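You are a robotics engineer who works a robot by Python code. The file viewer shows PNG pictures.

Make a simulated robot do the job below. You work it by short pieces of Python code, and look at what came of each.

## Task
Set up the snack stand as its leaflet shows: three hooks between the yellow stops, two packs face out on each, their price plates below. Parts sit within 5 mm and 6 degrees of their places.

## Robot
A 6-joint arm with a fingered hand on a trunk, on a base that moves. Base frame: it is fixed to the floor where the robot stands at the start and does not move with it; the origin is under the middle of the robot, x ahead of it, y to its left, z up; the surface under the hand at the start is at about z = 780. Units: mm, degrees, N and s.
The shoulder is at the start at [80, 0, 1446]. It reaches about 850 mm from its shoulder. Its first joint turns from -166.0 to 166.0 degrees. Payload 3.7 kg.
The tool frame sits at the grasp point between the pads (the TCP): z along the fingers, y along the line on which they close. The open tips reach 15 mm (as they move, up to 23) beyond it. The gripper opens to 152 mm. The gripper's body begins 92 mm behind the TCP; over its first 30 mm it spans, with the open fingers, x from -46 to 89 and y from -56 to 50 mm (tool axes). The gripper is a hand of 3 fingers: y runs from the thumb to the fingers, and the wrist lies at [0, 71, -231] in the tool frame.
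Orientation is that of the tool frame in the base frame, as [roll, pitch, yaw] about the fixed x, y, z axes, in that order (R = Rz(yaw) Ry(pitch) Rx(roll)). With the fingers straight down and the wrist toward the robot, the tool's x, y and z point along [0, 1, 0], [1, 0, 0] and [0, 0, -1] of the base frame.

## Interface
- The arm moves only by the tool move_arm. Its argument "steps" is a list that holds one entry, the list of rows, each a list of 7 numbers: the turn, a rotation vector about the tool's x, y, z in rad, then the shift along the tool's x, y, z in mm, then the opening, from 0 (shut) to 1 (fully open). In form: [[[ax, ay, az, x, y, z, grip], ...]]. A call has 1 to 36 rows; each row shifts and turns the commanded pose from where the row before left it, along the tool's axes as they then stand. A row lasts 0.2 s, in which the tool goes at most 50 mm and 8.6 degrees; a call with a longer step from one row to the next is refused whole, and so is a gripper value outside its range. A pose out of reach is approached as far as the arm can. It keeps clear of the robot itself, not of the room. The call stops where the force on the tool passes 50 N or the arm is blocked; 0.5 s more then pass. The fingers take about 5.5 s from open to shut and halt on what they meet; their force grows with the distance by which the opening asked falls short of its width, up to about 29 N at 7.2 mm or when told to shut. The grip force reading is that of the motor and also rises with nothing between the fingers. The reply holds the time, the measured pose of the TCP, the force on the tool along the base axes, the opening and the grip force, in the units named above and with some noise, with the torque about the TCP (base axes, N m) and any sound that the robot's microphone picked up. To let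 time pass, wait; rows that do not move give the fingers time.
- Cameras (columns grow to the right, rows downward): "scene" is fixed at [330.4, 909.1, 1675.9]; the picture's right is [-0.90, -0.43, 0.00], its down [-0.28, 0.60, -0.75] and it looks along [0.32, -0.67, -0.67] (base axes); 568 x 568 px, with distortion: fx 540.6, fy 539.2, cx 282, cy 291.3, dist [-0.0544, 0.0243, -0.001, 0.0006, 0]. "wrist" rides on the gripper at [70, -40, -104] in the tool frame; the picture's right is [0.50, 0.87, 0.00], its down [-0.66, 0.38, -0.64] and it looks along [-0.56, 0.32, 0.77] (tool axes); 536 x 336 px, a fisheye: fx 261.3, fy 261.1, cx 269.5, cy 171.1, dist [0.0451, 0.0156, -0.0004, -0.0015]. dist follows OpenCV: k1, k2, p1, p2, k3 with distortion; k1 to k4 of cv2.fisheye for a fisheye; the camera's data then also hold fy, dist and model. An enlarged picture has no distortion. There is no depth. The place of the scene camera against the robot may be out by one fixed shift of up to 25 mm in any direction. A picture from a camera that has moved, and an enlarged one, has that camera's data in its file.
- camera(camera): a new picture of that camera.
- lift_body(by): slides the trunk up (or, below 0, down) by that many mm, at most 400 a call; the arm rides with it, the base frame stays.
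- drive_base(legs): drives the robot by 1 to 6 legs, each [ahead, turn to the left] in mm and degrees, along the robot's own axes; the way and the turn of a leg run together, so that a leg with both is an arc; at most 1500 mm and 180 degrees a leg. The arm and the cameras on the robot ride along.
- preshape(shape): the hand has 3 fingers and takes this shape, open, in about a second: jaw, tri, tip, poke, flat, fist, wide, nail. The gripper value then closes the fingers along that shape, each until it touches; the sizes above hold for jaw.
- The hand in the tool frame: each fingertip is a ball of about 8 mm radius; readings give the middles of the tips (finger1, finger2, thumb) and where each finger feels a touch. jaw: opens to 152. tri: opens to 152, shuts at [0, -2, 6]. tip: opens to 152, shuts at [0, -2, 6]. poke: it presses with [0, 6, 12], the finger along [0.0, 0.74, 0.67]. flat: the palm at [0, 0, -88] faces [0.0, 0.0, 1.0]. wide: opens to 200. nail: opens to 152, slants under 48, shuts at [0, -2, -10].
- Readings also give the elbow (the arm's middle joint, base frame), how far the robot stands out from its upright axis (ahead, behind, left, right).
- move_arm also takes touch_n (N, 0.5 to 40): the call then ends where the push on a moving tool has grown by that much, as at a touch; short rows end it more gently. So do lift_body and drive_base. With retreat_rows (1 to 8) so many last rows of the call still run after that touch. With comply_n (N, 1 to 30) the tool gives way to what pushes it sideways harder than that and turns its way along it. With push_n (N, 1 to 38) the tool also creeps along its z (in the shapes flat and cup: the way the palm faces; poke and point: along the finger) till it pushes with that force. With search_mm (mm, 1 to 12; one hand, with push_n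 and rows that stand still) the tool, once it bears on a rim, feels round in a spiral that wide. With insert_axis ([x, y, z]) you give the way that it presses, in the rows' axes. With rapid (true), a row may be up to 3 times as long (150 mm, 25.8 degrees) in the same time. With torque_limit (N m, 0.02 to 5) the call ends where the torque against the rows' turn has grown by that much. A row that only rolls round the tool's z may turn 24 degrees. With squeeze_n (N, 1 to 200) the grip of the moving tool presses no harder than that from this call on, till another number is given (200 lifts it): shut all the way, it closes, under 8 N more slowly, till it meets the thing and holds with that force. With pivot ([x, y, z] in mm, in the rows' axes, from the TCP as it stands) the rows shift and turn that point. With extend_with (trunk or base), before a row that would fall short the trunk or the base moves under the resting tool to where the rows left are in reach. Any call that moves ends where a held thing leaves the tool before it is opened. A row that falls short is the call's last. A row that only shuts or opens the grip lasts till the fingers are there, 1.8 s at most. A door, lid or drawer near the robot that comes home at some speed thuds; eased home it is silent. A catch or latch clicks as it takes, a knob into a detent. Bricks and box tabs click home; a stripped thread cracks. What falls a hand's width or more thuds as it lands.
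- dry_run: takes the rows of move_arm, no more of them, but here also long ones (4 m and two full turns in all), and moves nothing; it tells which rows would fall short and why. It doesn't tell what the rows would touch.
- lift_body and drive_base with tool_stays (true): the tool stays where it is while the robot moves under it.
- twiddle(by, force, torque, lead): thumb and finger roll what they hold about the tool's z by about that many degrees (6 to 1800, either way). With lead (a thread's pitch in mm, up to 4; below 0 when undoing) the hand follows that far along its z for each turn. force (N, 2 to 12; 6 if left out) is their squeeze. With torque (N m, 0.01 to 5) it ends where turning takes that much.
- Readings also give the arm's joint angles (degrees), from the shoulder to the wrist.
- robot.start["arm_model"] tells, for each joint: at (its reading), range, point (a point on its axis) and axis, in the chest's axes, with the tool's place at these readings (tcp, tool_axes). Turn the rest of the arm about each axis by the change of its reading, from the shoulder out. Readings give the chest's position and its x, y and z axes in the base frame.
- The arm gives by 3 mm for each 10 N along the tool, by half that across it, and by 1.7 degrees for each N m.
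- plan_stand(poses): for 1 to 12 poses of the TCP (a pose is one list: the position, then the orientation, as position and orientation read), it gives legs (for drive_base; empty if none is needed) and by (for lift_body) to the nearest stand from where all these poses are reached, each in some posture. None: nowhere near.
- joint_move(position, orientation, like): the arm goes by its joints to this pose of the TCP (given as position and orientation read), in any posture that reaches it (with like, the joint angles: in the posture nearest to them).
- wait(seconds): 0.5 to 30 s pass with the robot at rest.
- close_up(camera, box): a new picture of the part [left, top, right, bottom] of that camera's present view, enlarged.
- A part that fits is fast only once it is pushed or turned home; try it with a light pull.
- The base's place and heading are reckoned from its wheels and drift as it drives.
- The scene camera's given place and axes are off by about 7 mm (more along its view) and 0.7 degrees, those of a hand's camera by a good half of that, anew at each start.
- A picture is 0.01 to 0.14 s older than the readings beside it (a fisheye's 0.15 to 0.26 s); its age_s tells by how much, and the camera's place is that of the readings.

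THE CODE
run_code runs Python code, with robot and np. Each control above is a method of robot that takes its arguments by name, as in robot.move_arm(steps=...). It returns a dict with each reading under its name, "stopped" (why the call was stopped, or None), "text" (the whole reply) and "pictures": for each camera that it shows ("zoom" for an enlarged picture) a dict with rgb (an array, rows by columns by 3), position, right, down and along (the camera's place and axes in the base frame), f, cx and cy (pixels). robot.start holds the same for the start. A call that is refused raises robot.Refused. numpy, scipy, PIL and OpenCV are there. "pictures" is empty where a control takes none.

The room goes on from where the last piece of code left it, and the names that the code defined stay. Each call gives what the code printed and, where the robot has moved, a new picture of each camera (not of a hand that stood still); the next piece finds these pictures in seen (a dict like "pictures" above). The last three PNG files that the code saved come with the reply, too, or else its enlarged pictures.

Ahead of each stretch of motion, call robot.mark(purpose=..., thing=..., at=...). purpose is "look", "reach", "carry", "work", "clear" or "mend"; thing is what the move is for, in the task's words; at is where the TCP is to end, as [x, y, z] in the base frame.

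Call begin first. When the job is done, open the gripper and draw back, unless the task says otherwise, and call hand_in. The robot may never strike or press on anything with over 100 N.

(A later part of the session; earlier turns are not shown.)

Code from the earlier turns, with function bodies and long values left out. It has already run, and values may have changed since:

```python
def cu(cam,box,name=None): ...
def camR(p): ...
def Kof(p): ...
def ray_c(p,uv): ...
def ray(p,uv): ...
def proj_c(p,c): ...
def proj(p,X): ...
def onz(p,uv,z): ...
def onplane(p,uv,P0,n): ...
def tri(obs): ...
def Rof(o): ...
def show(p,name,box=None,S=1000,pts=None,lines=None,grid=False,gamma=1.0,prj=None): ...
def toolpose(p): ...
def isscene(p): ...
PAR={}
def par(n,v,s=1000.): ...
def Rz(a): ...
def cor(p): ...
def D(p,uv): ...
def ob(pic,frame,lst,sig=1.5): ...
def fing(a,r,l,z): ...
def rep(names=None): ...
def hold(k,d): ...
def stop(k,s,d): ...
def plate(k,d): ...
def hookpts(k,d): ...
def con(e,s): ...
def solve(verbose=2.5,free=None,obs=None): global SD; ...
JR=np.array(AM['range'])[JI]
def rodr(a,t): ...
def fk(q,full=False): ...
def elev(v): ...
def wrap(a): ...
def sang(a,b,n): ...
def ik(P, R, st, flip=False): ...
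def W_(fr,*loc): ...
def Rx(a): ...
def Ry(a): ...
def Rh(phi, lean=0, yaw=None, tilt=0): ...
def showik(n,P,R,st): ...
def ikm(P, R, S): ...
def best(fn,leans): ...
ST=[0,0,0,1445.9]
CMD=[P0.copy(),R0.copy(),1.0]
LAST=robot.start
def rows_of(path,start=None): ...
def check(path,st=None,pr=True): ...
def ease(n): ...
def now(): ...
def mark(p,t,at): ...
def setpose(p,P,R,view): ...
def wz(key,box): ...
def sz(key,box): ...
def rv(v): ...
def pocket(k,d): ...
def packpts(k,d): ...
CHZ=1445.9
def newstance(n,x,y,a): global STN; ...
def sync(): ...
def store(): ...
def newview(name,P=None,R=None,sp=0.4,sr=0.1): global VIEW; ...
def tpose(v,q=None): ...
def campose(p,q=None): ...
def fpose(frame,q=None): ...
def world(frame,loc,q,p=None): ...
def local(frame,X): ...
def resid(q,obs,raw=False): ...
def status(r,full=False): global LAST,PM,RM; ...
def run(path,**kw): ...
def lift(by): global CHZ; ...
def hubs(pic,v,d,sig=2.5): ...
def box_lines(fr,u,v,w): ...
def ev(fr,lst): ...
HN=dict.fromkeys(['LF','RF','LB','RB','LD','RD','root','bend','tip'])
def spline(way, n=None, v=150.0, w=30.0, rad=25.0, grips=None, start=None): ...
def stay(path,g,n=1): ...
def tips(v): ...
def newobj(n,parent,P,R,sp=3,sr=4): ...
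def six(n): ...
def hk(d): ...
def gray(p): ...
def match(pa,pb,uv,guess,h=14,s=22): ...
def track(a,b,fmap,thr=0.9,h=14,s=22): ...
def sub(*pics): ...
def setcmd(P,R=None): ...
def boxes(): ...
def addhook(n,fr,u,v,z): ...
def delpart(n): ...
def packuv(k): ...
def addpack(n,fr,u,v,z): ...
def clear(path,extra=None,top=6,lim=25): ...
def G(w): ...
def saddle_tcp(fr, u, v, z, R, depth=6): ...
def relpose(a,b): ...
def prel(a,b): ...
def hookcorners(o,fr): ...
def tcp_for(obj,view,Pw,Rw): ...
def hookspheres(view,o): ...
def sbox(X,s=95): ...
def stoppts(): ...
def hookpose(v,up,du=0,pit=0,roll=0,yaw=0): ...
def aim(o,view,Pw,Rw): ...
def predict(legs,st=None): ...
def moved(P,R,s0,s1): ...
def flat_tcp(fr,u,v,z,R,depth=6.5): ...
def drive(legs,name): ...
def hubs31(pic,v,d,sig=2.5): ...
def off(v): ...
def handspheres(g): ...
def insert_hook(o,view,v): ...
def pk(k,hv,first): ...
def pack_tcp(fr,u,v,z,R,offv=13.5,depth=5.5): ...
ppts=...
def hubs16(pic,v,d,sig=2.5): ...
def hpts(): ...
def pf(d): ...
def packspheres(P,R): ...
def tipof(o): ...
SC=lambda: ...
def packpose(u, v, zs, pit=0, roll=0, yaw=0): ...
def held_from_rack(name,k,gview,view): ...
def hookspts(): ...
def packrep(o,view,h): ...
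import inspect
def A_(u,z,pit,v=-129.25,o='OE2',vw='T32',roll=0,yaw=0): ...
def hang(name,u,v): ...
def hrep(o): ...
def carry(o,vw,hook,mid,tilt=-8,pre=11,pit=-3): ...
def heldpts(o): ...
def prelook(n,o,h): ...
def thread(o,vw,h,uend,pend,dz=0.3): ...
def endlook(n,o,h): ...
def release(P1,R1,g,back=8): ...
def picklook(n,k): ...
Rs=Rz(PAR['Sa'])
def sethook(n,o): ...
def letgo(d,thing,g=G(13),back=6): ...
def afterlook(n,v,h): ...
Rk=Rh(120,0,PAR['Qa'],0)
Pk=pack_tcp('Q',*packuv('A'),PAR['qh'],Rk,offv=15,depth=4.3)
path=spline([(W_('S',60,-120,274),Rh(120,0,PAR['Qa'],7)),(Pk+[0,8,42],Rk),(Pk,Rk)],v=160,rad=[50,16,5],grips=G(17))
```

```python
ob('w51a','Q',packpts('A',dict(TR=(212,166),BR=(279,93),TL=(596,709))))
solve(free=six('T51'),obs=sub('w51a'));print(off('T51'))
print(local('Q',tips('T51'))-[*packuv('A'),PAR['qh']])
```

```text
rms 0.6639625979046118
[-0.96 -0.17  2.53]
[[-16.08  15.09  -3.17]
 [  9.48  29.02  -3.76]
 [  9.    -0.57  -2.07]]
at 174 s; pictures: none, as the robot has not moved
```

```python
P1=CMD[0]+[0.5,0,-2.2]
o51=off('T51')
r=run([(P1,CMD[1].copy(),G(14)),(P1,CMD[1].copy(),0)],squeeze_n=14)
newview('T52',sp=1.5)
for a,x in zip('xyz',o51): PAR['T52_'+a]=x
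delpart('packA')
held_from_rack('OA0','A','T52','T52')
EX=packspheres(*relpose('T52','OA0'))
way=carry('OA0','T52','OL3',[(-5,-200,226),(10,60,235)],-9,pit=-1.5,pre=14)
way[0]=(way[0][0]+[0,0,6],way[0][1])
path=spline(way,v=160,rad=[10,60,45,5]);m=check(path);clear(path,EX,lim=40)
p=wz('w52a',[150,30,390,250]);show(cor(p),'a.png',gamma=0.8,pts=ppts('A'))
```

```text
rows 2 margin 24.9 qend [  65.   34.   87.  -26.  -90. -144.] maxdq 0.0 maxstep 2.3 mm 0.0 deg
time_s: 175.5 | position: [782.4, -244.0, 951.0] | orientation: [-180.0, 0.2, -146.1] | force: [-0.6, -0.2, -0.3] | wrist_torque: [-0.03, 0.02, 0.02] | grip_width: 4.4 | grasp_force: 13.9 | fingertips: [[7.9, 4.3, 6.0], [-7.2, 4.1, 4.0], [-0.3, -7.1, 4.8]] | touch: [[3.9, 1.9, 6.6], [-2.7, 3.9, 4.2], [2.1, -3.6, 5.0]] | joint angles: [65.2, 33.7, 0.0, 87.0, -26.4, -89.5, -143.4] | trunk travel left (down, up): [-702.0, 138.0]
  cmd [ 790.37 -234.96  953.77] fk err [-1.18  0.71 -3.78] [ 0.02 -0.09  0.04] read err [-7.97 -9.04 -2.77] [ 0.11 -0.16 -1.05]
rows 19 margin 1.1 qend [  14.   59.   53.  -43. -108. -100.] maxdq 9.6 maxstep 41.9 mm 2.4 deg
  clear: HLtip:5.6(th0@18), table:6.4(held@0), holderR:17.9(held@7), HLpeg:18.9(th0@18), holderM:23.5(held@10), holderL:31.9(held@13)
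at 175 s; pictures: scene, wrist, a.png
```

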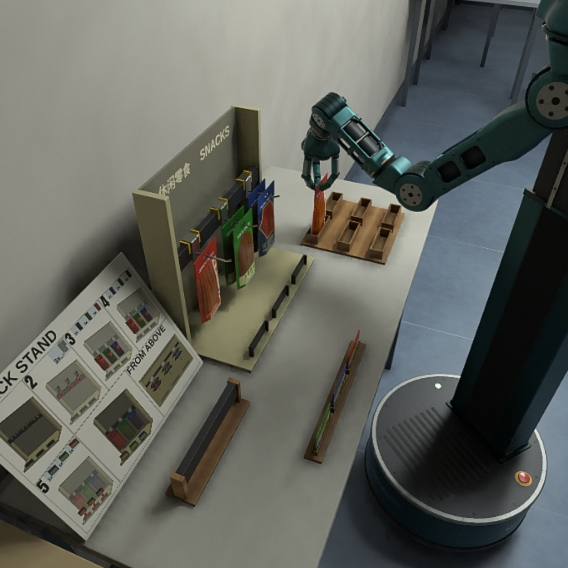

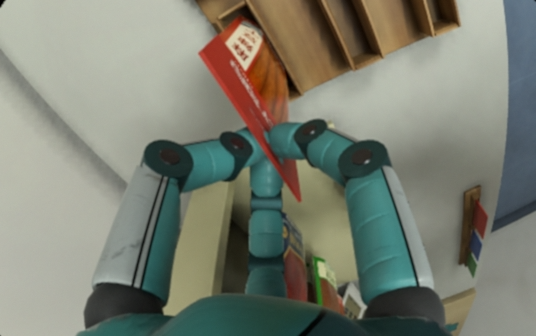

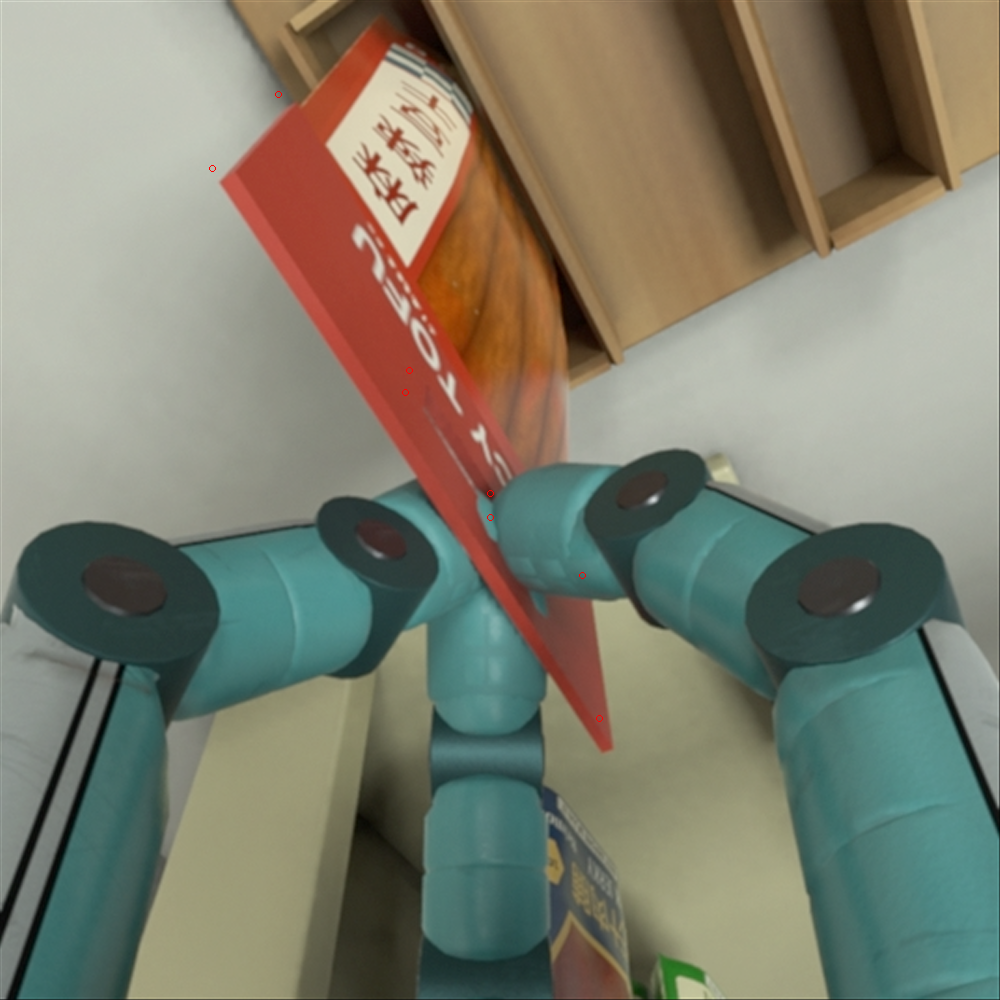

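```python
p=sz('hand52',sbox(CMD[0]+[0,0,-10],80));show(cor(p),'b.png',gamma=0.8,pts=ppts('A'))
ob('w52a','OA0',pf(dict(TR=(232,173),bTR=(219,181),BR=(296,103),TL=(614,749),bTL=(604,753))))
solve(free=six('OA0'),obs=sub('w52a'));print(local('OA0',tips('T52')));prel('Q','OA0')
EX=packspheres(*relpose('T52','OA0'))
for tilt,mid in((-9,[(5,-200,226),(22,60,232)]),(-7,[(10,-200,226),(25,60,230)])):
    way=carry('OA0','T52','OL3',mid,tilt,pit=-3,pre=14)
    way[0]=(way[0][0]+[0,0,6],way[0][1])
    path=spline(way,v=160,rad=[10,60,45,5]);m=check(path);clear(path,EX,lim=40)
```

```text
rms 0.6946261741005765
[[ -5.27  13.36 -10.58]
 [  7.78  21.04  -8.93]
 [  7.67   7.88  -9.47]]
OA0 in Q [ 87.7  -63.03 180.96] rpy [ 1.13 -0.85 -1.2 ]
rows 19 margin 2.9 qend [  14.   58.   52.  -44. -107. -100.] maxdq 9.3 maxstep 41.3 mm 2.4 deg
  clear: HLtip:0.9(th0@18), table:10.5(held@0), HLpeg:14.5(th0@18), holderR:25.9(held@6), hungBbelly:29.6(held@15), holderM:32.2(held@10)
rows 19 margin 2.6 qend [  14.   58.   52.  -44. -107. -100.] maxdq 8.8 maxstep 40.7 mm 1.9 deg
  clear: HLtip:0.7(th0@18), table:10.5(held@0), HLpeg:14.5(th0@18), holderR:25.2(held@6), holderM:30.1(held@10), HMtip:30.2(f20@11)
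at 175 s; pictures: b.png
```

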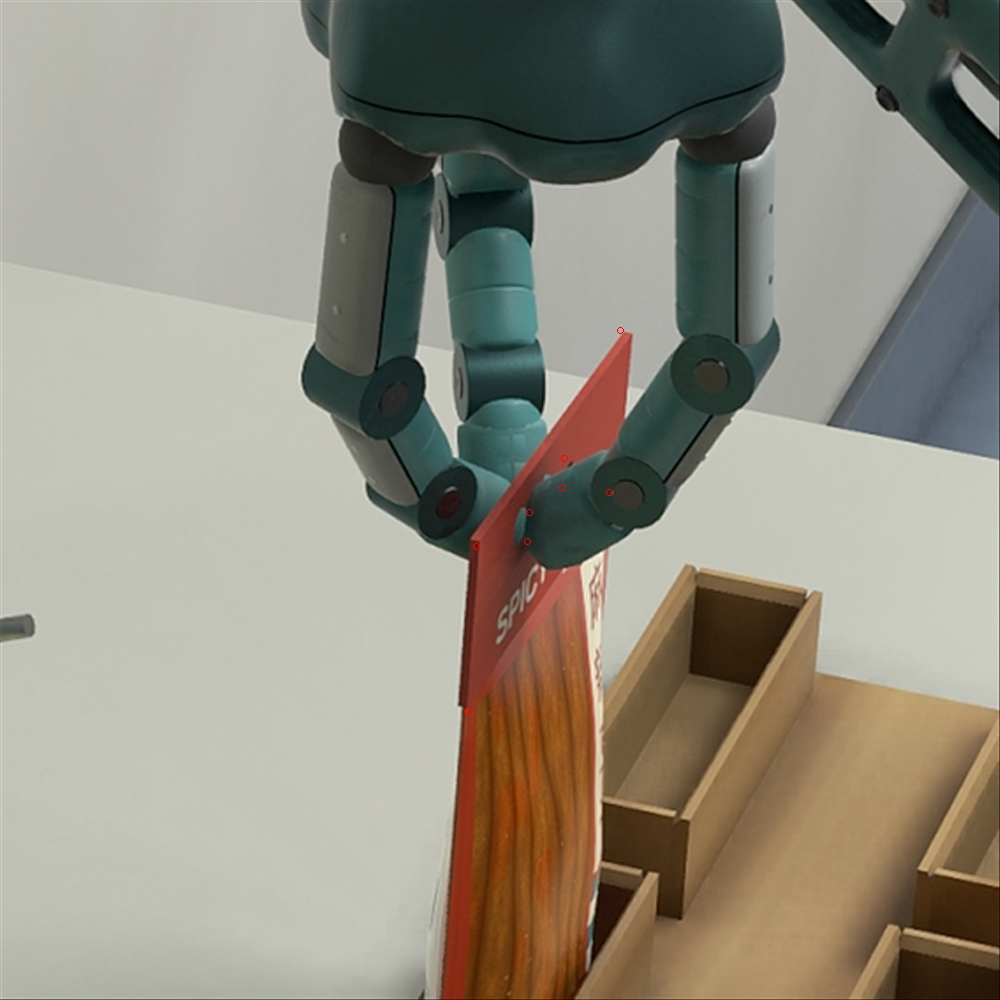

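```python
way=carry('OA0','T52','OL3',[(5,-200,226),(22,60,232)],-9,pit=-3,pre=16)
way[0]=(way[0][0]+[0,0,6],way[0][1]);way[-1]=(way[-1][0]+Rs@[0,3,1],way[-1][1])
path=spline(way,v=155,rad=[10,60,45,5]);clear(path,EX)
mark('carry','second red pack',W_('S',106,143,238))
r=run(path)
newview('T53',sp=1.5,sr=0.2)
newobj('OA1','T53',*relpose('T52','OA0'),sp=2,sr=4)
prelook(53,'OA1','OL3')
p=wz('w53c',[200,100,280,160]);show(cor(p),'c.png',gamma=0.8)
```

```text
clear: HLtip:3.7(th0@18), table:10.5(held@0), HLpeg:17.2(th0@18)
rows 19 margin 2.8 qend [  14.   58.   52.  -44. -107. -100.] maxdq 9.2 maxstep 41.4 mm 2.4 deg
time_s: 179.8 | position: [775.9, 210.6, 1017.4] | orientation: [-178.2, 1.3, -145.0] | force: [0.5, -0.9, -0.9] | wrist_torque: [0.05, 0.0, -0.08] | grip_width: 4.5 | grasp_force: 14.0 | fingertips: [[8.3, 5.3, 4.5], [-7.2, 4.1, 4.0], [-0.3, -7.1, 4.8]] | touch: [[3.6, 2.1, 5.0], [-1.6, 4.3, 4.2], [2.0, -2.8, 4.9]] | joint angles: [13.3, 57.8, 0.0, 52.3, -44.2, -106.7, -99.7] | trunk travel left (down, up): [-702.0, 138.0]
  cmd [ 777.    220.04 1021.84] fk err [-2.07  1.79 -3.45] [0.17 0.01 0.14] read err [-1.1  -9.44 -4.44] [ 0.26  0.13 -1.16]
at 180 s; pictures: scene, wrist, a.png, b.png, c.png
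```

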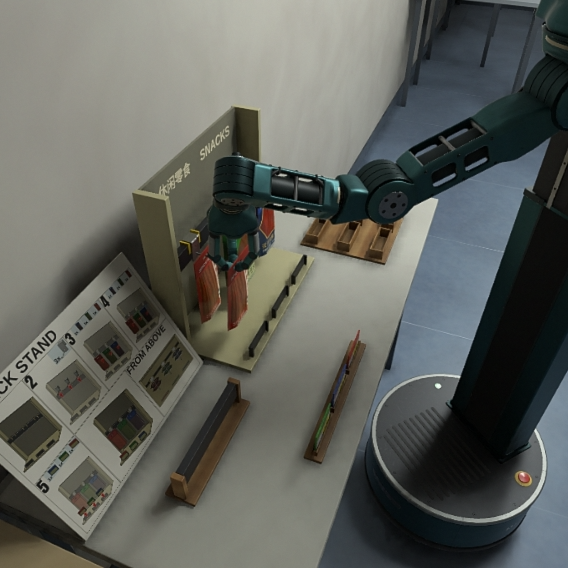

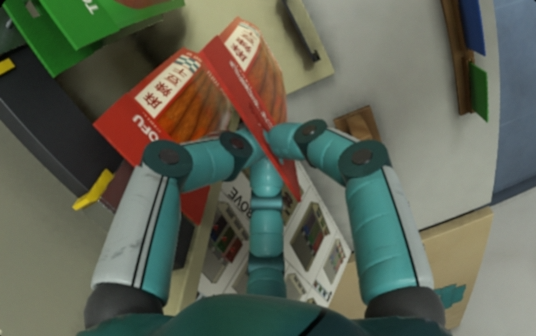

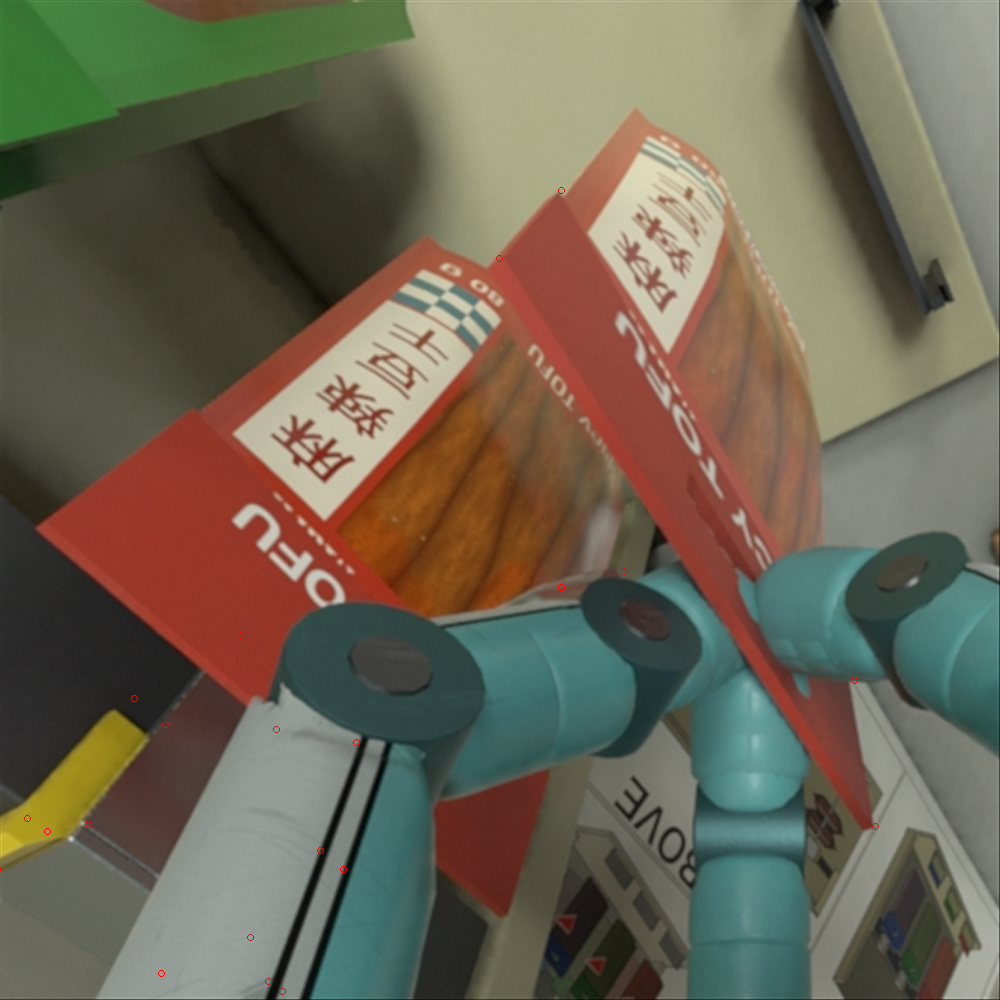

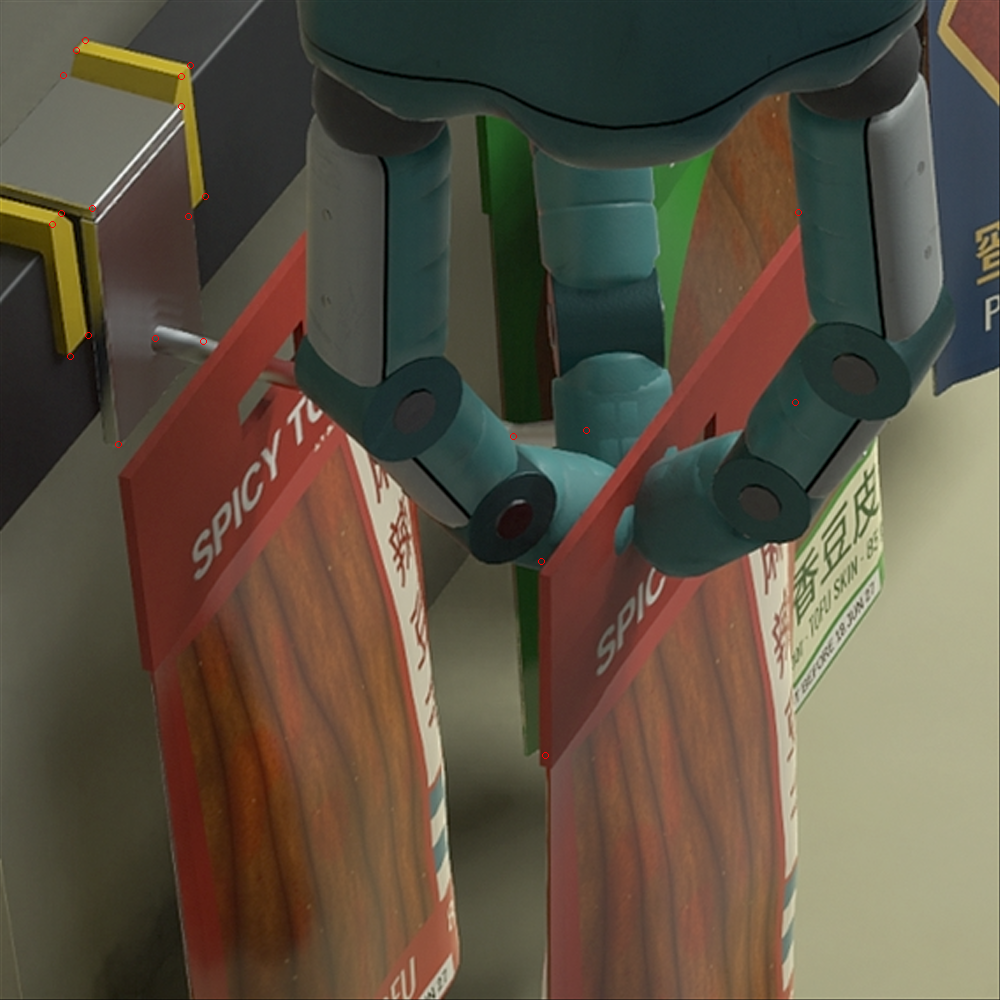

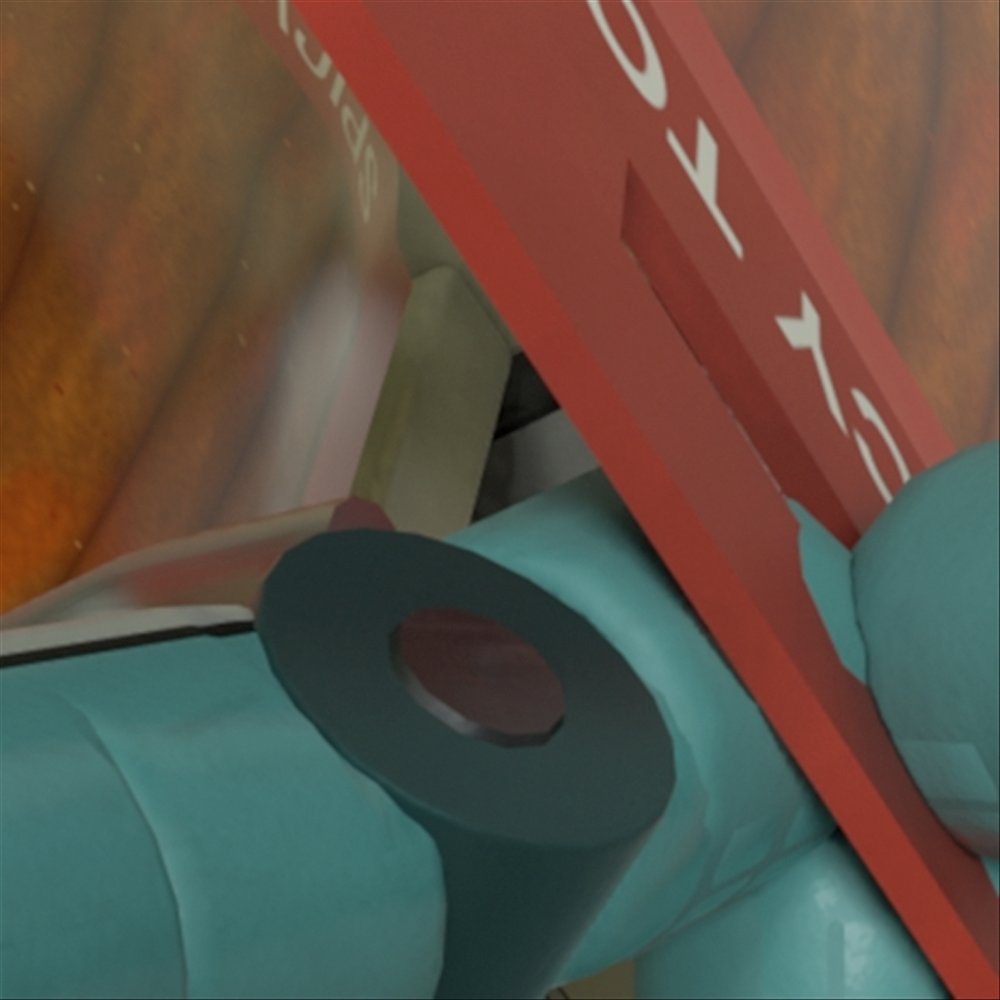

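```python
ob('w53a','OL3',hk(dict(RF=(72,835))))
ob('w53a','OF',pf(dict(bTR=(36,526),BR=(193,409))),sig=3)
ob('w53a','S',stop('L',-1,dict(BO=(115,709),BI=(149,735)))+[('(hu0,hp+hw,tb+hh)',(956,298)),('(hu1,hp+hw,tb+hh)',(927,313))])
ob('w53a','OA1',pf(dict(TR=(501,259),bTR=(487,268),BR=(560,192),TL=(877,826),bTL=(866,830))))
ob('w53c','OL3',hk(dict(tip=(364,535))),sig=7)
ob('hand53','OA1',pf(dict(TL=(551,576),bTL=(539,573),BL=(552,768),bBL=(540,765))))
p=sz('s53b',sbox(W_('OA1',0,-5,-10),35))
solve(free=six('T53')+six('OA1'),obs=sub('w53a','hand53','w53c'))
show(cor(p),'b.png',gamma=0.7,pts=np.vstack([heldpts('OA1'),ev('OA1',pf({k:None for k in('sTR','sTL','sBR','sBL')})),ev('OL3',hk(HN))]))
packrep('OA1','T53','OL3');print(off('T53'));print(local('S',ev('OL3',hk(HN)))[-3:])
EX=packspheres(*relpose('T53','OA1'))
addpack('hungF','S',129.4,128.4,239.3)
way=thread('OA1','T53','OL3',105.8,-5,dz=0.4)
for i,(dv,dz) in enumerate(((3.5,0),(3.5,0),(3,0),(1.2,-0.5))): way[i]=(way[i][0]+Rs@[0,dv,dz],way[i][1])
path=spline(way,n=12,v=30,w=15,rad=[4,2,3,5]);check(path);clear([(P+off('T53'),R,g) for P,R,g in path],EX)
```

```text
rms 1.0322339524343884
OA1 in S [ 53.09 131.67 244.9 ] rpy [-0.08 -3.66 -0.1 ]
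slot [ 54.08 131.65 229.49] tip [ 71.81 128.   229.2 ]
[[-6.08 13.93 -8.96]
 [ 7.8  20.94 -8.99]
 [ 7.69  7.78 -9.55]]
[-1.79  0.39 -1.7 ]
[[149.84 127.97 225.44]
 [ 85.14 127.99 224.01]
 [ 71.81 128.   229.2 ]]
UNREACH [ 809.41  222.11 1016.95] 607.8528075576962
  clear: hungFbelly:-12.6(held@11), hungF:-1.0(f20@11), HLpeg:-0.8(th0@11), HLtip:-0.3(th0@6), stopLr:12.9(th1@11), postL:13.1(f21@11)
at 180 s; pictures: b.png
```

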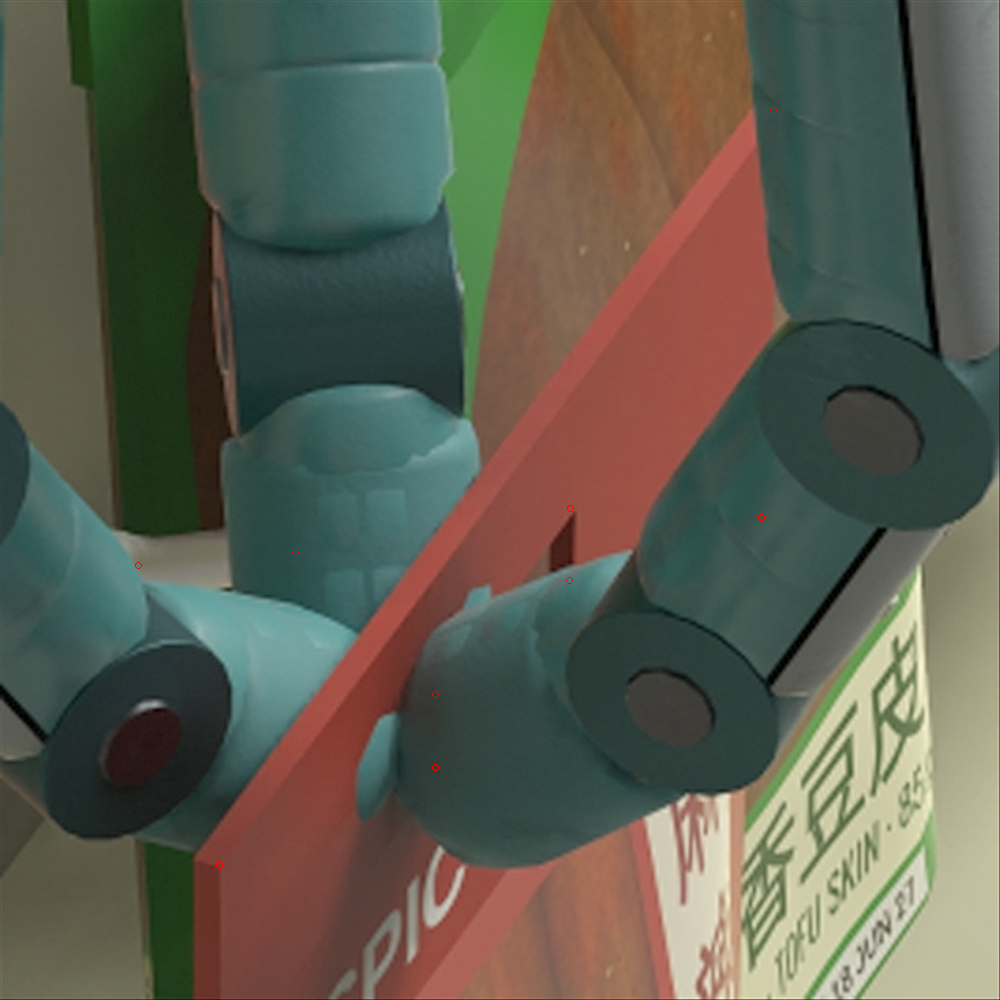

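```python
for P,R,g in path: q,d=ik(P,R,ST);print(None if q is None else q.round(),round(d,1))
print(robot.dry_run(steps=[rows_of(path)])['text'])
print(ST)
```

```text
[  14.   59.   51.  -44. -107. -100.] 574.8
[  14.   60.   49.  -44. -106. -100.] 578.3
[  14.   61.   46.  -43. -105.  -99.] 583.5
[  15.   64.   41.  -42. -103.  -98.] 590.2
[  15.   67.   34.  -41. -100.  -96.] 597.6
[ 16.  70.  27. -41. -97. -93.] 603.1
None 607.9
None 608.9
None 609.6
None 610.1
None 610.5
None 610.7
would fall short: row 9 (row 9: the arm is stretched; short by 7.0 mm and 1.0 degrees; the last pose is in reach with the trunk moved by -50.0 mm; with extend_with the robot looks for a place from which the rows are in reach)
fingertips at the last pose, as now bent (base frame): [[820.0, 212.0, 1008.0], [833.0, 220.0, 1010.0], [833.0, 207.0, 1009.0]]
[np.float64(248.60530461664547), np.float64(-151.43938074141943), 54.00605483437375, np.float64(1340.5791793509038)]
at 180 s; pictures: scene, wrist
```

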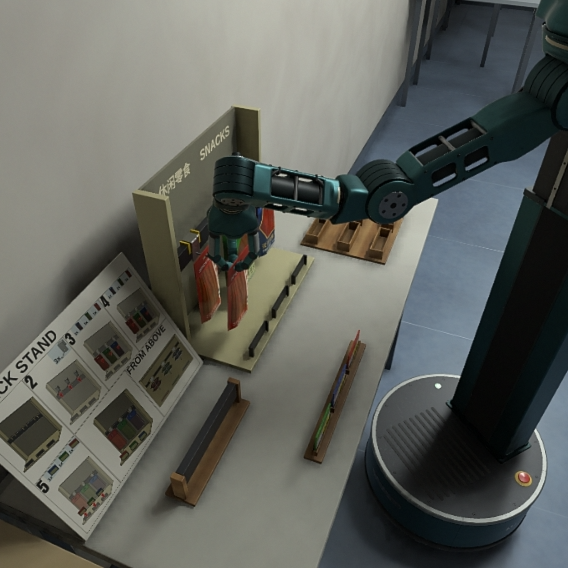

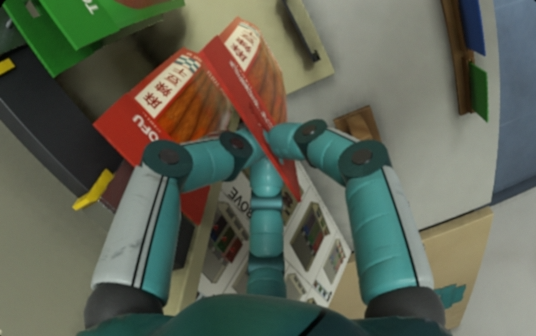

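```python
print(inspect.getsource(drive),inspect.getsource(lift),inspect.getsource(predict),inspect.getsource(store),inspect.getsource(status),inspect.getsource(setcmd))
def stn(dr,ch,turn=0):
    a=np.radians(ST[2]+turn/2);return [ST[0]+dr*np.cos(a),ST[1]+dr*np.sin(a),ST[2]+turn,ch]
for dr in(0,40,70,100):
    st=stn(dr,ST[3]);print('drive',dr,[ (None if ik(P,R,st)[0] is None else ik(P,R,st)[0].round()) for P,R,g in(path[0],path[-1])])
    for ch in(1340,1380,1420,1460):
      out=[]
      for lean in(0,10):
        R=Rh(120,lean);ms=[]
        for X in [W_('P',0,v,z) for v in(-105,0,105) for z in(58,95)]+[W_('S',14.6,v,z) for v in(-130,0,130) for z in(62,105)]:
            q,d=ik(X,R,st);ms.append(-99 if q is None else min(np.min(np.minimum(q-JR[:,0],JR[:,1]-q)),q[2]-30))
        out.append(np.round(ms).astype(int))
      print('  ',ch,*out)
```

```text
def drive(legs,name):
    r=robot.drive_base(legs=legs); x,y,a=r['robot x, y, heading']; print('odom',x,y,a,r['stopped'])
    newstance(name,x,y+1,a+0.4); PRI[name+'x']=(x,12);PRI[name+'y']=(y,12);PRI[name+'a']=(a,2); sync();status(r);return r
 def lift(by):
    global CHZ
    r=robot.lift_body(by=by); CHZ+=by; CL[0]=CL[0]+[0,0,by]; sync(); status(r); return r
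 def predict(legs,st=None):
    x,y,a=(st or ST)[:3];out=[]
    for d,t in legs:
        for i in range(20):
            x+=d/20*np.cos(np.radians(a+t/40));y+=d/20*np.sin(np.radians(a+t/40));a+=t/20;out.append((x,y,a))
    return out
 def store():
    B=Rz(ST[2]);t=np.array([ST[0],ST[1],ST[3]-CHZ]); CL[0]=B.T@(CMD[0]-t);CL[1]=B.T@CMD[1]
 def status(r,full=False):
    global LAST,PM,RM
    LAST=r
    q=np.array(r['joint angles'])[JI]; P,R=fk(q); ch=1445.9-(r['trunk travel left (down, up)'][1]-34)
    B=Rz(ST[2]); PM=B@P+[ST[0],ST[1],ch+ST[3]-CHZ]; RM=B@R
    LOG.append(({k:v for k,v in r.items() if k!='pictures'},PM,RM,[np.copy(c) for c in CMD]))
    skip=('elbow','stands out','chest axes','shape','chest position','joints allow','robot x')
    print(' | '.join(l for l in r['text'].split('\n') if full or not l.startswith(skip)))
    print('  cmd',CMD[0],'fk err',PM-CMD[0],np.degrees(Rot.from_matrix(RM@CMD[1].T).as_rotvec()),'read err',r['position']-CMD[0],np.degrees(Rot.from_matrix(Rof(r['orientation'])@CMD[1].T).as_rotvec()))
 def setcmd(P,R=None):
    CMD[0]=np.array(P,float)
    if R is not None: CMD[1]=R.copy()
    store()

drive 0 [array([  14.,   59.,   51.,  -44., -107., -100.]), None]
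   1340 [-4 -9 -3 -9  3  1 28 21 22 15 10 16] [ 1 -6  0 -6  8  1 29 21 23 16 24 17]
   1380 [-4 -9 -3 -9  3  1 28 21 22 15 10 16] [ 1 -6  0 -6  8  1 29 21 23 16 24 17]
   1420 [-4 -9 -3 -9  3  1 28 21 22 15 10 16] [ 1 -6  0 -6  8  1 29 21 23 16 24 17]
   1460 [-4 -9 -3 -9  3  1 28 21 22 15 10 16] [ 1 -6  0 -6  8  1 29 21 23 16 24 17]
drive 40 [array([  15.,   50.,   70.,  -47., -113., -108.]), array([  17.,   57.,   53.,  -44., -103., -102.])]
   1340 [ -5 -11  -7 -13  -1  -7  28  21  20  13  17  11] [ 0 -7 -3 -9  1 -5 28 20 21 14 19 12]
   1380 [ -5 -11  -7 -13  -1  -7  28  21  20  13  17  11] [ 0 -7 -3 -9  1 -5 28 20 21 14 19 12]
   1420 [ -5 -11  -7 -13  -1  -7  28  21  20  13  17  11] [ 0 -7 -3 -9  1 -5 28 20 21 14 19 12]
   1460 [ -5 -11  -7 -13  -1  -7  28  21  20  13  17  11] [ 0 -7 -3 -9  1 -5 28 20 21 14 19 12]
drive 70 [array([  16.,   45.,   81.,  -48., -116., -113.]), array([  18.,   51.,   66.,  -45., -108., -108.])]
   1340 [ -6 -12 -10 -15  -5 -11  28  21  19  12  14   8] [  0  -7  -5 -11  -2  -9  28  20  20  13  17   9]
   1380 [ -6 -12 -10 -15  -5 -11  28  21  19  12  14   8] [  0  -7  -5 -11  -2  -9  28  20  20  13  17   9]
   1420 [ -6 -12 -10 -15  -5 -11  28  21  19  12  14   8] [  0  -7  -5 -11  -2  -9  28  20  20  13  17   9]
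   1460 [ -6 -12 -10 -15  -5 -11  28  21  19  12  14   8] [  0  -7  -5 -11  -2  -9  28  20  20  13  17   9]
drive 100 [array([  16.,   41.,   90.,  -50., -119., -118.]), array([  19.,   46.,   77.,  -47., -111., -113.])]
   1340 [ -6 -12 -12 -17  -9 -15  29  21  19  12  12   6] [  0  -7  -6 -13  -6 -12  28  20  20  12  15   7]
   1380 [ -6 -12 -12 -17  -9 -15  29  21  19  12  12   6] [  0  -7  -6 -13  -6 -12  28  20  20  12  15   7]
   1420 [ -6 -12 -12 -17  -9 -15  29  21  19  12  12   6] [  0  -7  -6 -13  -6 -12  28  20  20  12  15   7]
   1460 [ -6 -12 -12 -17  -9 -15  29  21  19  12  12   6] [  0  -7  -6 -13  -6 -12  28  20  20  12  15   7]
at 180 s; pictures: none, as the robot has not moved
```

```python
for dr in(0,30):
    st=stn(dr,ST[3]);print('drive',dr,[ (None if ik(P,R,st)[0] is None else ik(P,R,st)[0].round()) for P,R,g in(path[0],path[-1])])
    for ch in(1400,1420,1440,1460):
      out=[];st=stn(dr,ch)
      for lean in(0,10):
        R=Rh(120,lean);ms=[]
        for X in [W_('P',0,v,z) for v in(-105,0,105) for z in(58,90)]+[W_('S',14.6,v,z) for v in(-130,0,130) for z in(62,105)]:
            q,d=ik(X,R,st);ms.append(-99 if q is None else min(np.min(np.minimum(q-JR[:,0],JR[:,1]-q)),q[2]-30))
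        out.append(np.round(ms).astype(int))
      print('  ',ch,*out)
for ch in(1300,1280):
    st=stn(0,ch);print(ch,[ (None if ik(P,R,st)[0] is None else ik(P,R,st)[0].round()) for P,R,g in(path[0],path[-1])])
for pit in(-8,-10,-12):
  for roll in(0,2):
    P,R=aim('OA1','T53',*packpose(105.8,129,224,pit,roll));print(pit,roll,ik(P,R,ST))
```

```text
drive 0 [array([  14.,   59.,   51.,  -44., -107., -100.]), None]
   1400 [  6   0   7   1 -99 -99  38  31  26  25 -99   2] [11  6 11  5  9 13 40 32 33 26  4 21]
   1420 [  9   4  11   5 -99 -99  33  34  19  28 -99 -99] [ 15   9  15   9  -5  14  36  35  28  30 -99  14]
   1440 [ 13   7  16   9 -99 -99  27  38  10  27 -99 -99] [ 19  13  19  12 -99   4  30  39  21  34 -99   6]
   1460 [ 16  11  12  13 -99 -99  19  34  -5  20 -99 -99] [ 23  17  23  16 -99 -99  23  37  12  29 -99 -13]
drive 30 [array([  14.,   52.,   66.,  -46., -112., -106.]), array([  17.,   60.,   47.,  -44., -101.,  -99.])]
   1400 [ 4 -1  4 -2 -4  8 38 31 30 23  5 22] [11  5  8  2 15  8 39 31 33 25 22 23]
   1420 [  8   3   7   1 -99   4  40  34  30  26 -99  16] [15  9 12  6 18 12 42 35 37 28 15 27]
   1440 [ 11   6  11   5 -99 -99  35  38  24  30 -99   7] [18 12 16 10  9 17 37 39 31 32  5 23]
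   1460 [ 15   9  16   9 -99 -99  28  41  16  31 -99  -9] [ 22  16  20  14  -7  15  31  43  25  36 -99  16]
1300 [array([  14.,   61.,   54.,  -46., -111., -104.]), array([ 16.,  75.,  22., -43., -94., -92.])]
1280 [array([  14.,   63.,   55.,  -46., -112., -106.]), array([ 16.,  75.,  25., -43., -97., -95.])]
-8 0 (array([ 15.65,  67.23,  30.29, -44.5 , -93.16, -90.37]), np.float64(600.7739057464462))
-8 2 (array([ 16.32,  64.84,  36.2 , -42.85, -94.46, -92.55]), np.float64(595.5048293755684))
-10 0 (array([ 15.22,  63.91,  37.22, -45.74, -94.7 , -91.57]), np.float64(594.443934706822))
-10 2 (array([ 15.89,  62.08,  41.83, -44.06, -95.45, -93.23]), np.float64(589.042418375005))
-12 0 (array([ 14.77,  61.32,  42.42, -46.97, -95.49, -92.12]), np.float64(588.285761459821))
-12 2 (array([ 15.44,  59.76,  46.41, -45.26, -95.97, -93.53]), np.float64(582.7528413732119))
at 180 s; pictures: none, as the robot has not moved
```

```python
print(LAST['robot x, y, heading'],PAR['B3z'])
P53,R53=fpose('T53')
od0=np.array(LAST['robot x, y, heading'])
r=robot.drive_base(legs=[[32,0]],tool_stays=True)
od=np.array(r['robot x, y, heading']);print(od,r['stopped'])
d=od-od0
newstance('B4',ST[0]+d[0],ST[1]+d[1],ST[2]+d[2])
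PAR['B4z']=PAR['B3z']
ST[:]=[PAR['B4x'],PAR['B4y'],PAR['B4a'],CHZ+PAR['B4z']];store();status(r,True)
newview('T54',sp=3,sr=0.3)
newobj('OA2','T54',*relpose('T53','OA1'),sp=0.7,sr=2)
prelook(54,'OA2','OL3')
p=wz('w54c',[200,100,280,160]);show(cor(p),'c.png',gamma=0.8)
```

```text
[240.5, -152.2, 52.8] -0.32082064909626185
[ 262.5 -124.6   52.7] None
time_s: 181.7 | position: [775.3, 212.6, 1018.5] | orientation: [-177.7, 1.0, -144.7] | force: [-0.1, 1.2, -1.4] | wrist_torque: [0.01, 0.03, -0.01] | grip_width: 4.1 | grasp_force: 14.2 | shape: jaw | fingertips: [[8.3, 5.3, 4.5], [-7.2, 4.1, 4.0], [-0.3, -7.1, 4.8]] | touch: [[4.2, 1.6, 4.9], [-1.4, 3.8, 3.1], [2.5, -2.9, 5.1]] | joint angles: [13.8, 51.0, 0.0, 67.0, -46.5, -111.9, -106.5] | elbow: [533.6, 117.1, 1156.8] | trunk travel left (down, up): [-703.0, 137.0] | robot x, y, heading: [262.5, -124.6, 52.7] | stands out: [655.0, 268.0, 304.0, 304.0] | chest position: [261.3, -125.2, 1341.6] | chest axes: [[0.6051, 0.7961, -0.0001], [-0.7961, 0.6051, 0.0002], [0.0002, -0.0001, 1.0]]
  cmd [ 777.    220.04 1021.84] fk err [ 0.74  3.34 -2.37] [-0.32  0.01  0.27] read err [-1.7  -7.44 -3.34] [-0.32  0.08 -0.87]
at 182 s; pictures: scene, wrist, a.png, b.png, c.png
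```

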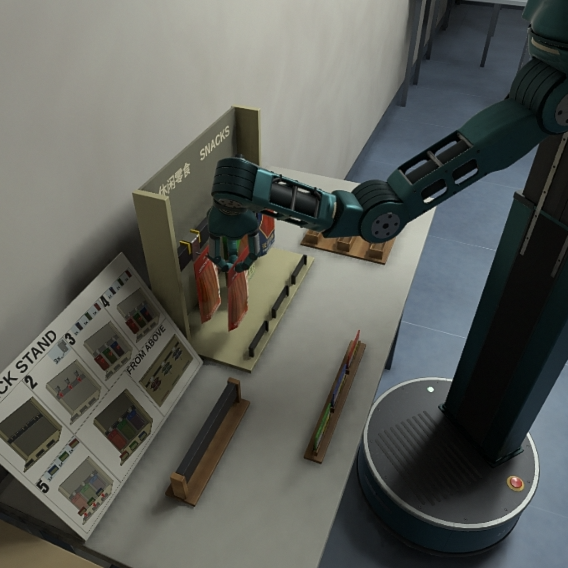

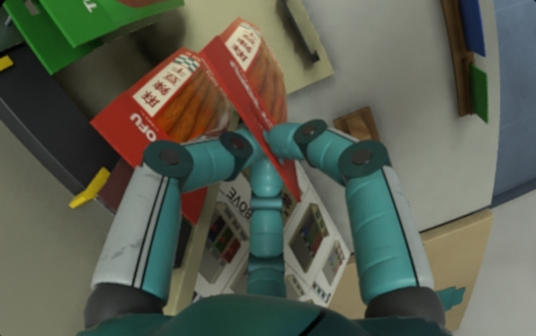

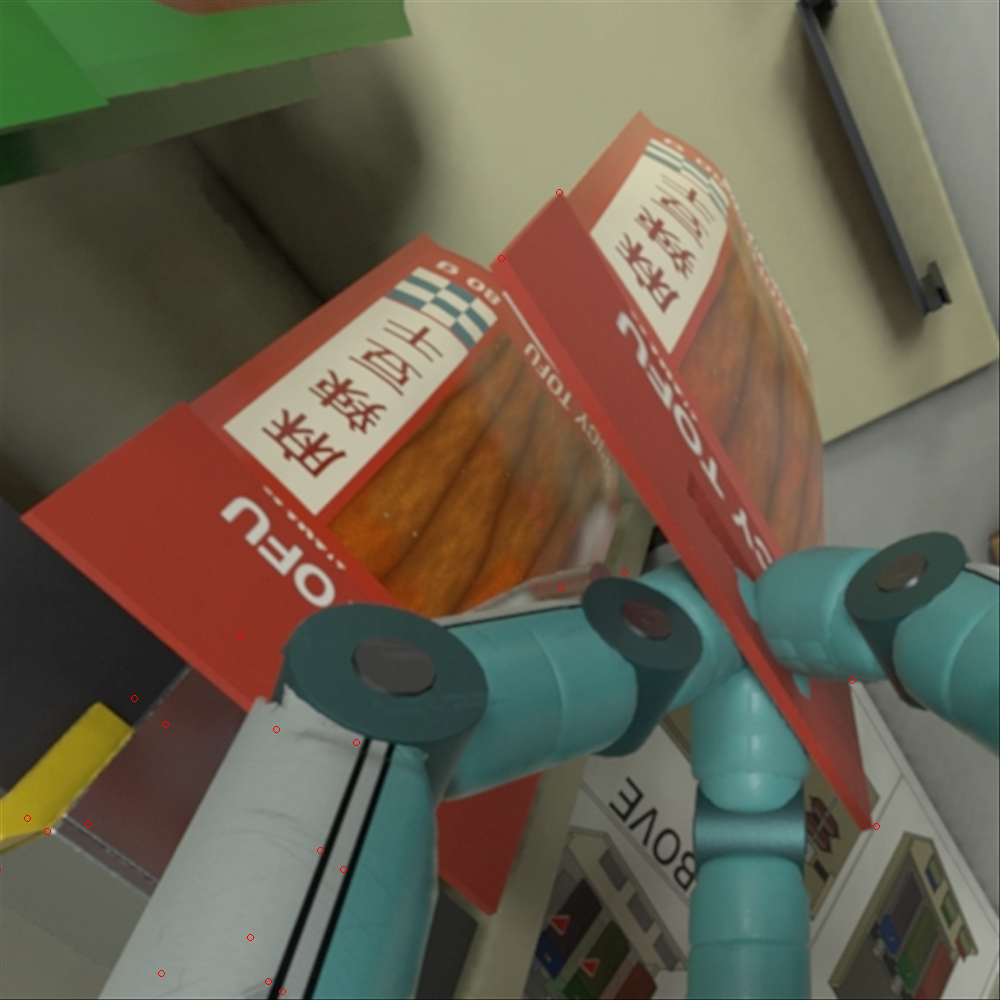

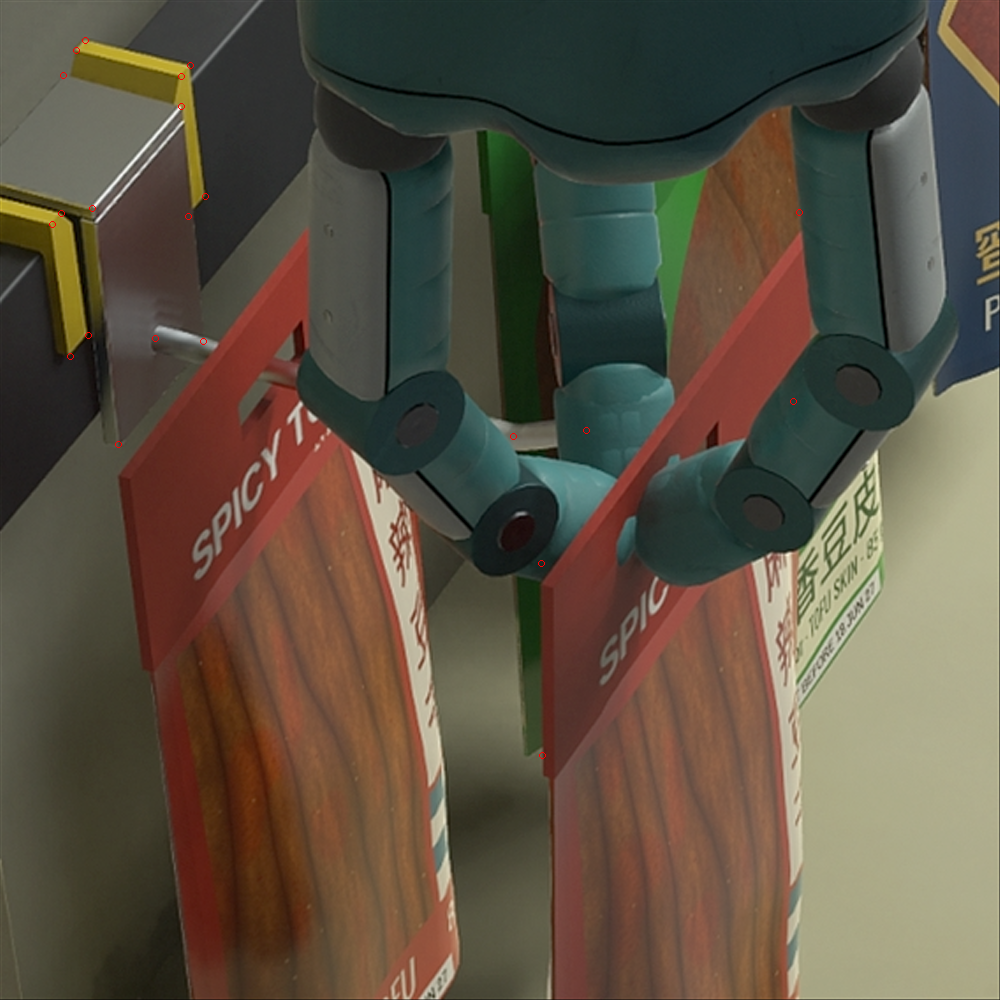

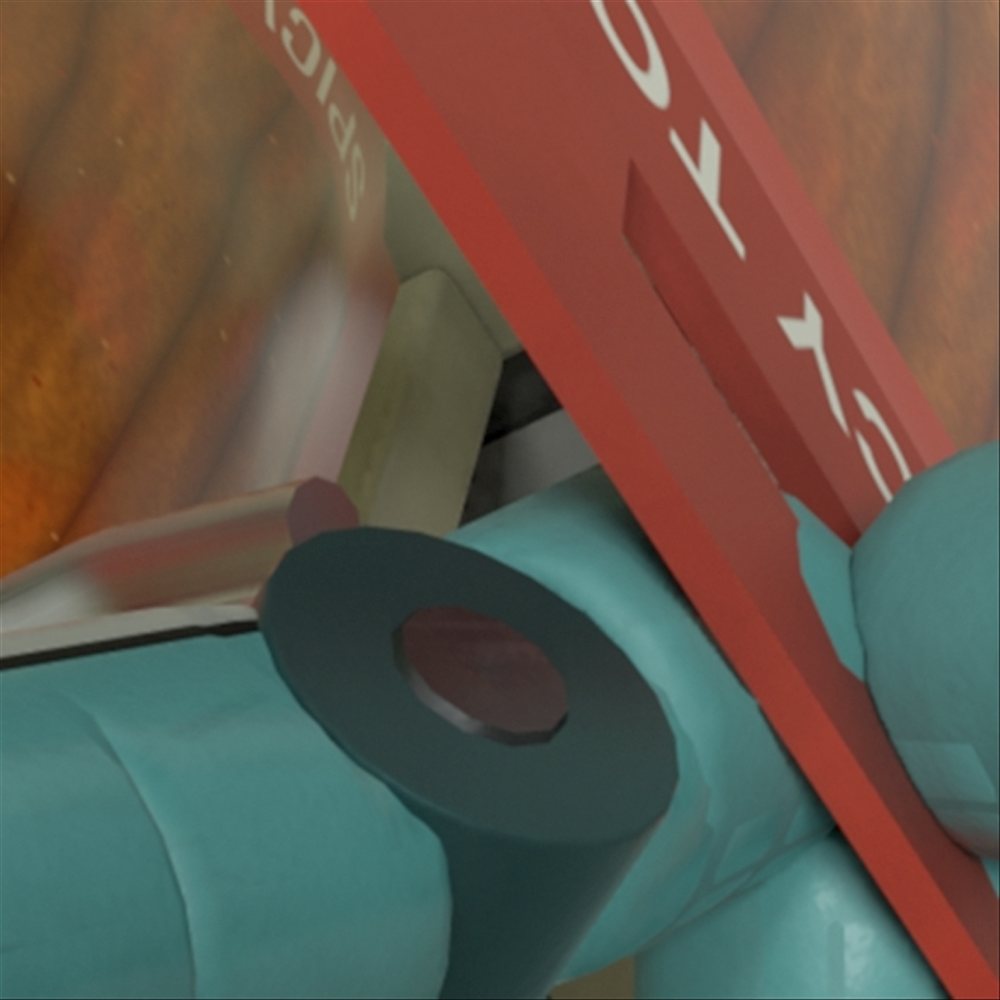

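```python
ob('w54a','OL3',hk(dict(RF=(55,826))))
ob('w54a','OF',pf(dict(bTR=(20,516),BR=(182,401))),sig=3)
ob('w54a','S',stop('L',-1,dict(BO=(100,701),BI=(135,728)))+[('(hu0,hp+hw,tb+hh)',(954,301)),('(hu1,hp+hw,tb+hh)',(925,315))])
ob('w54a','OA2',pf(dict(TR=(503,259),bTR=(489,268),BR=(563,193),TL=(876,826),bTL=(865,830))))
ob('w54c','OL3',hk(dict(tip=(324,521))),sig=7)
ob('hand54','OA2',pf(dict(TL=(553,587),bTL=(541,584),BL=(555,778),bBL=(543,775),sTR=(719,420))))
solve(free=six('T54')+six('OA2'),obs=sub('w54a','hand54','w54c'))
packrep('OA2','T54','OL3');print(off('T54'),[PAR['T54_'+a] for a in 'abc'])
EX=packspheres(*relpose('T54','OA2'))
way=thread('OA2','T54','OL3',105.3,-5,dz=0.3)
for i,(dv,dz) in enumerate(((3.5,0),(3.5,0),(3,0),(0.7,-0.5))): way[i]=(way[i][0]+Rs@[0,dv,dz],way[i][1])
path=spline(way,n=13,v=30,w=15,rad=[4,2,3,5]);check(path);clear([(P+off('T54'),R,g) for P,R,g in path],EX)
```

```text
rms 1.6113842076776754
OA2 in S [ 51.84 133.42 244.65] rpy [-0.34 -3.65 -0.08]
slot [ 52.83 133.33 229.24] tip [ 71.81 128.   229.2 ]
[[-6.18 13.76 -8.79]
 [ 7.68 20.83 -8.8 ]
 [ 7.62  7.66 -9.33]]
[-3.29  1.88 -1.83] [-0.3964062497173022, -0.024673515192518775, 0.13458695597438827]
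rows 13 margin 2.4 qend [  17.   58.   51.  -44. -102. -101.] maxdq 3.2 maxstep 6.4 mm 1.1 deg
  clear: hungFbelly:-11.7(held@12), HLpeg:-1.4(th0@12), hungF:-0.4(f20@12), HLtip:-0.2(th0@6), stopLr:13.5(th1@12), postL:14.0(f21@12)
at 182 s; pictures: none, as the robot has not moved
```

```python
r=run(path,touch_n=2.5)
newview('T55',sp=3,sr=0.3)
newobj('OA3','T55',*relpose('T54','OA2'),sp=1,sr=3)
endlook(55,'OA3','OL3')
```

```text
rows 13 margin 2.4 qend [  17.   58.   51.  -44. -102. -101.] maxdq 3.2 maxstep 6.4 mm 1.1 deg
time_s: 184.7 | position: [820.0, 212.9, 1015.6] | orientation: [-177.9, 1.6, -144.6] | force: [0.9, 0.8, 0.8] | wrist_torque: [0.0, -0.01, 0.01] | grip_width: 4.9 | grasp_force: 13.8 | fingertips: [[8.3, 5.3, 4.5], [-7.2, 4.1, 4.0], [0.9, -6.3, 5.0]] | touch: [[4.6, 1.7, 4.7], [-3.2, 4.3, 4.3], [2.7, -5.3, 4.7]] | joint angles: [16.7, 58.1, 0.0, 50.8, -43.5, -103.2, -101.4] | trunk travel left (down, up): [-703.0, 137.0] | stopped in row 12: the force on the tool changed by as much as was asked; the commanded pose now lies on the row's line, as far along as the tool got
  cmd [ 829.39  219.89 1016.61] fk err [-7.9   4.08 -0.83] [-0.28  1.1   0.33] read err [-9.39 -6.99 -1.01] [-0.26  1.03 -0.87]
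STOPPED stopped in row 12: the force on the tool changed by as much as was asked; the commanded pose now lies on the row's line, as far along as the tool got
at 185 s; pictures: scene, wrist, a.png, b.png
```

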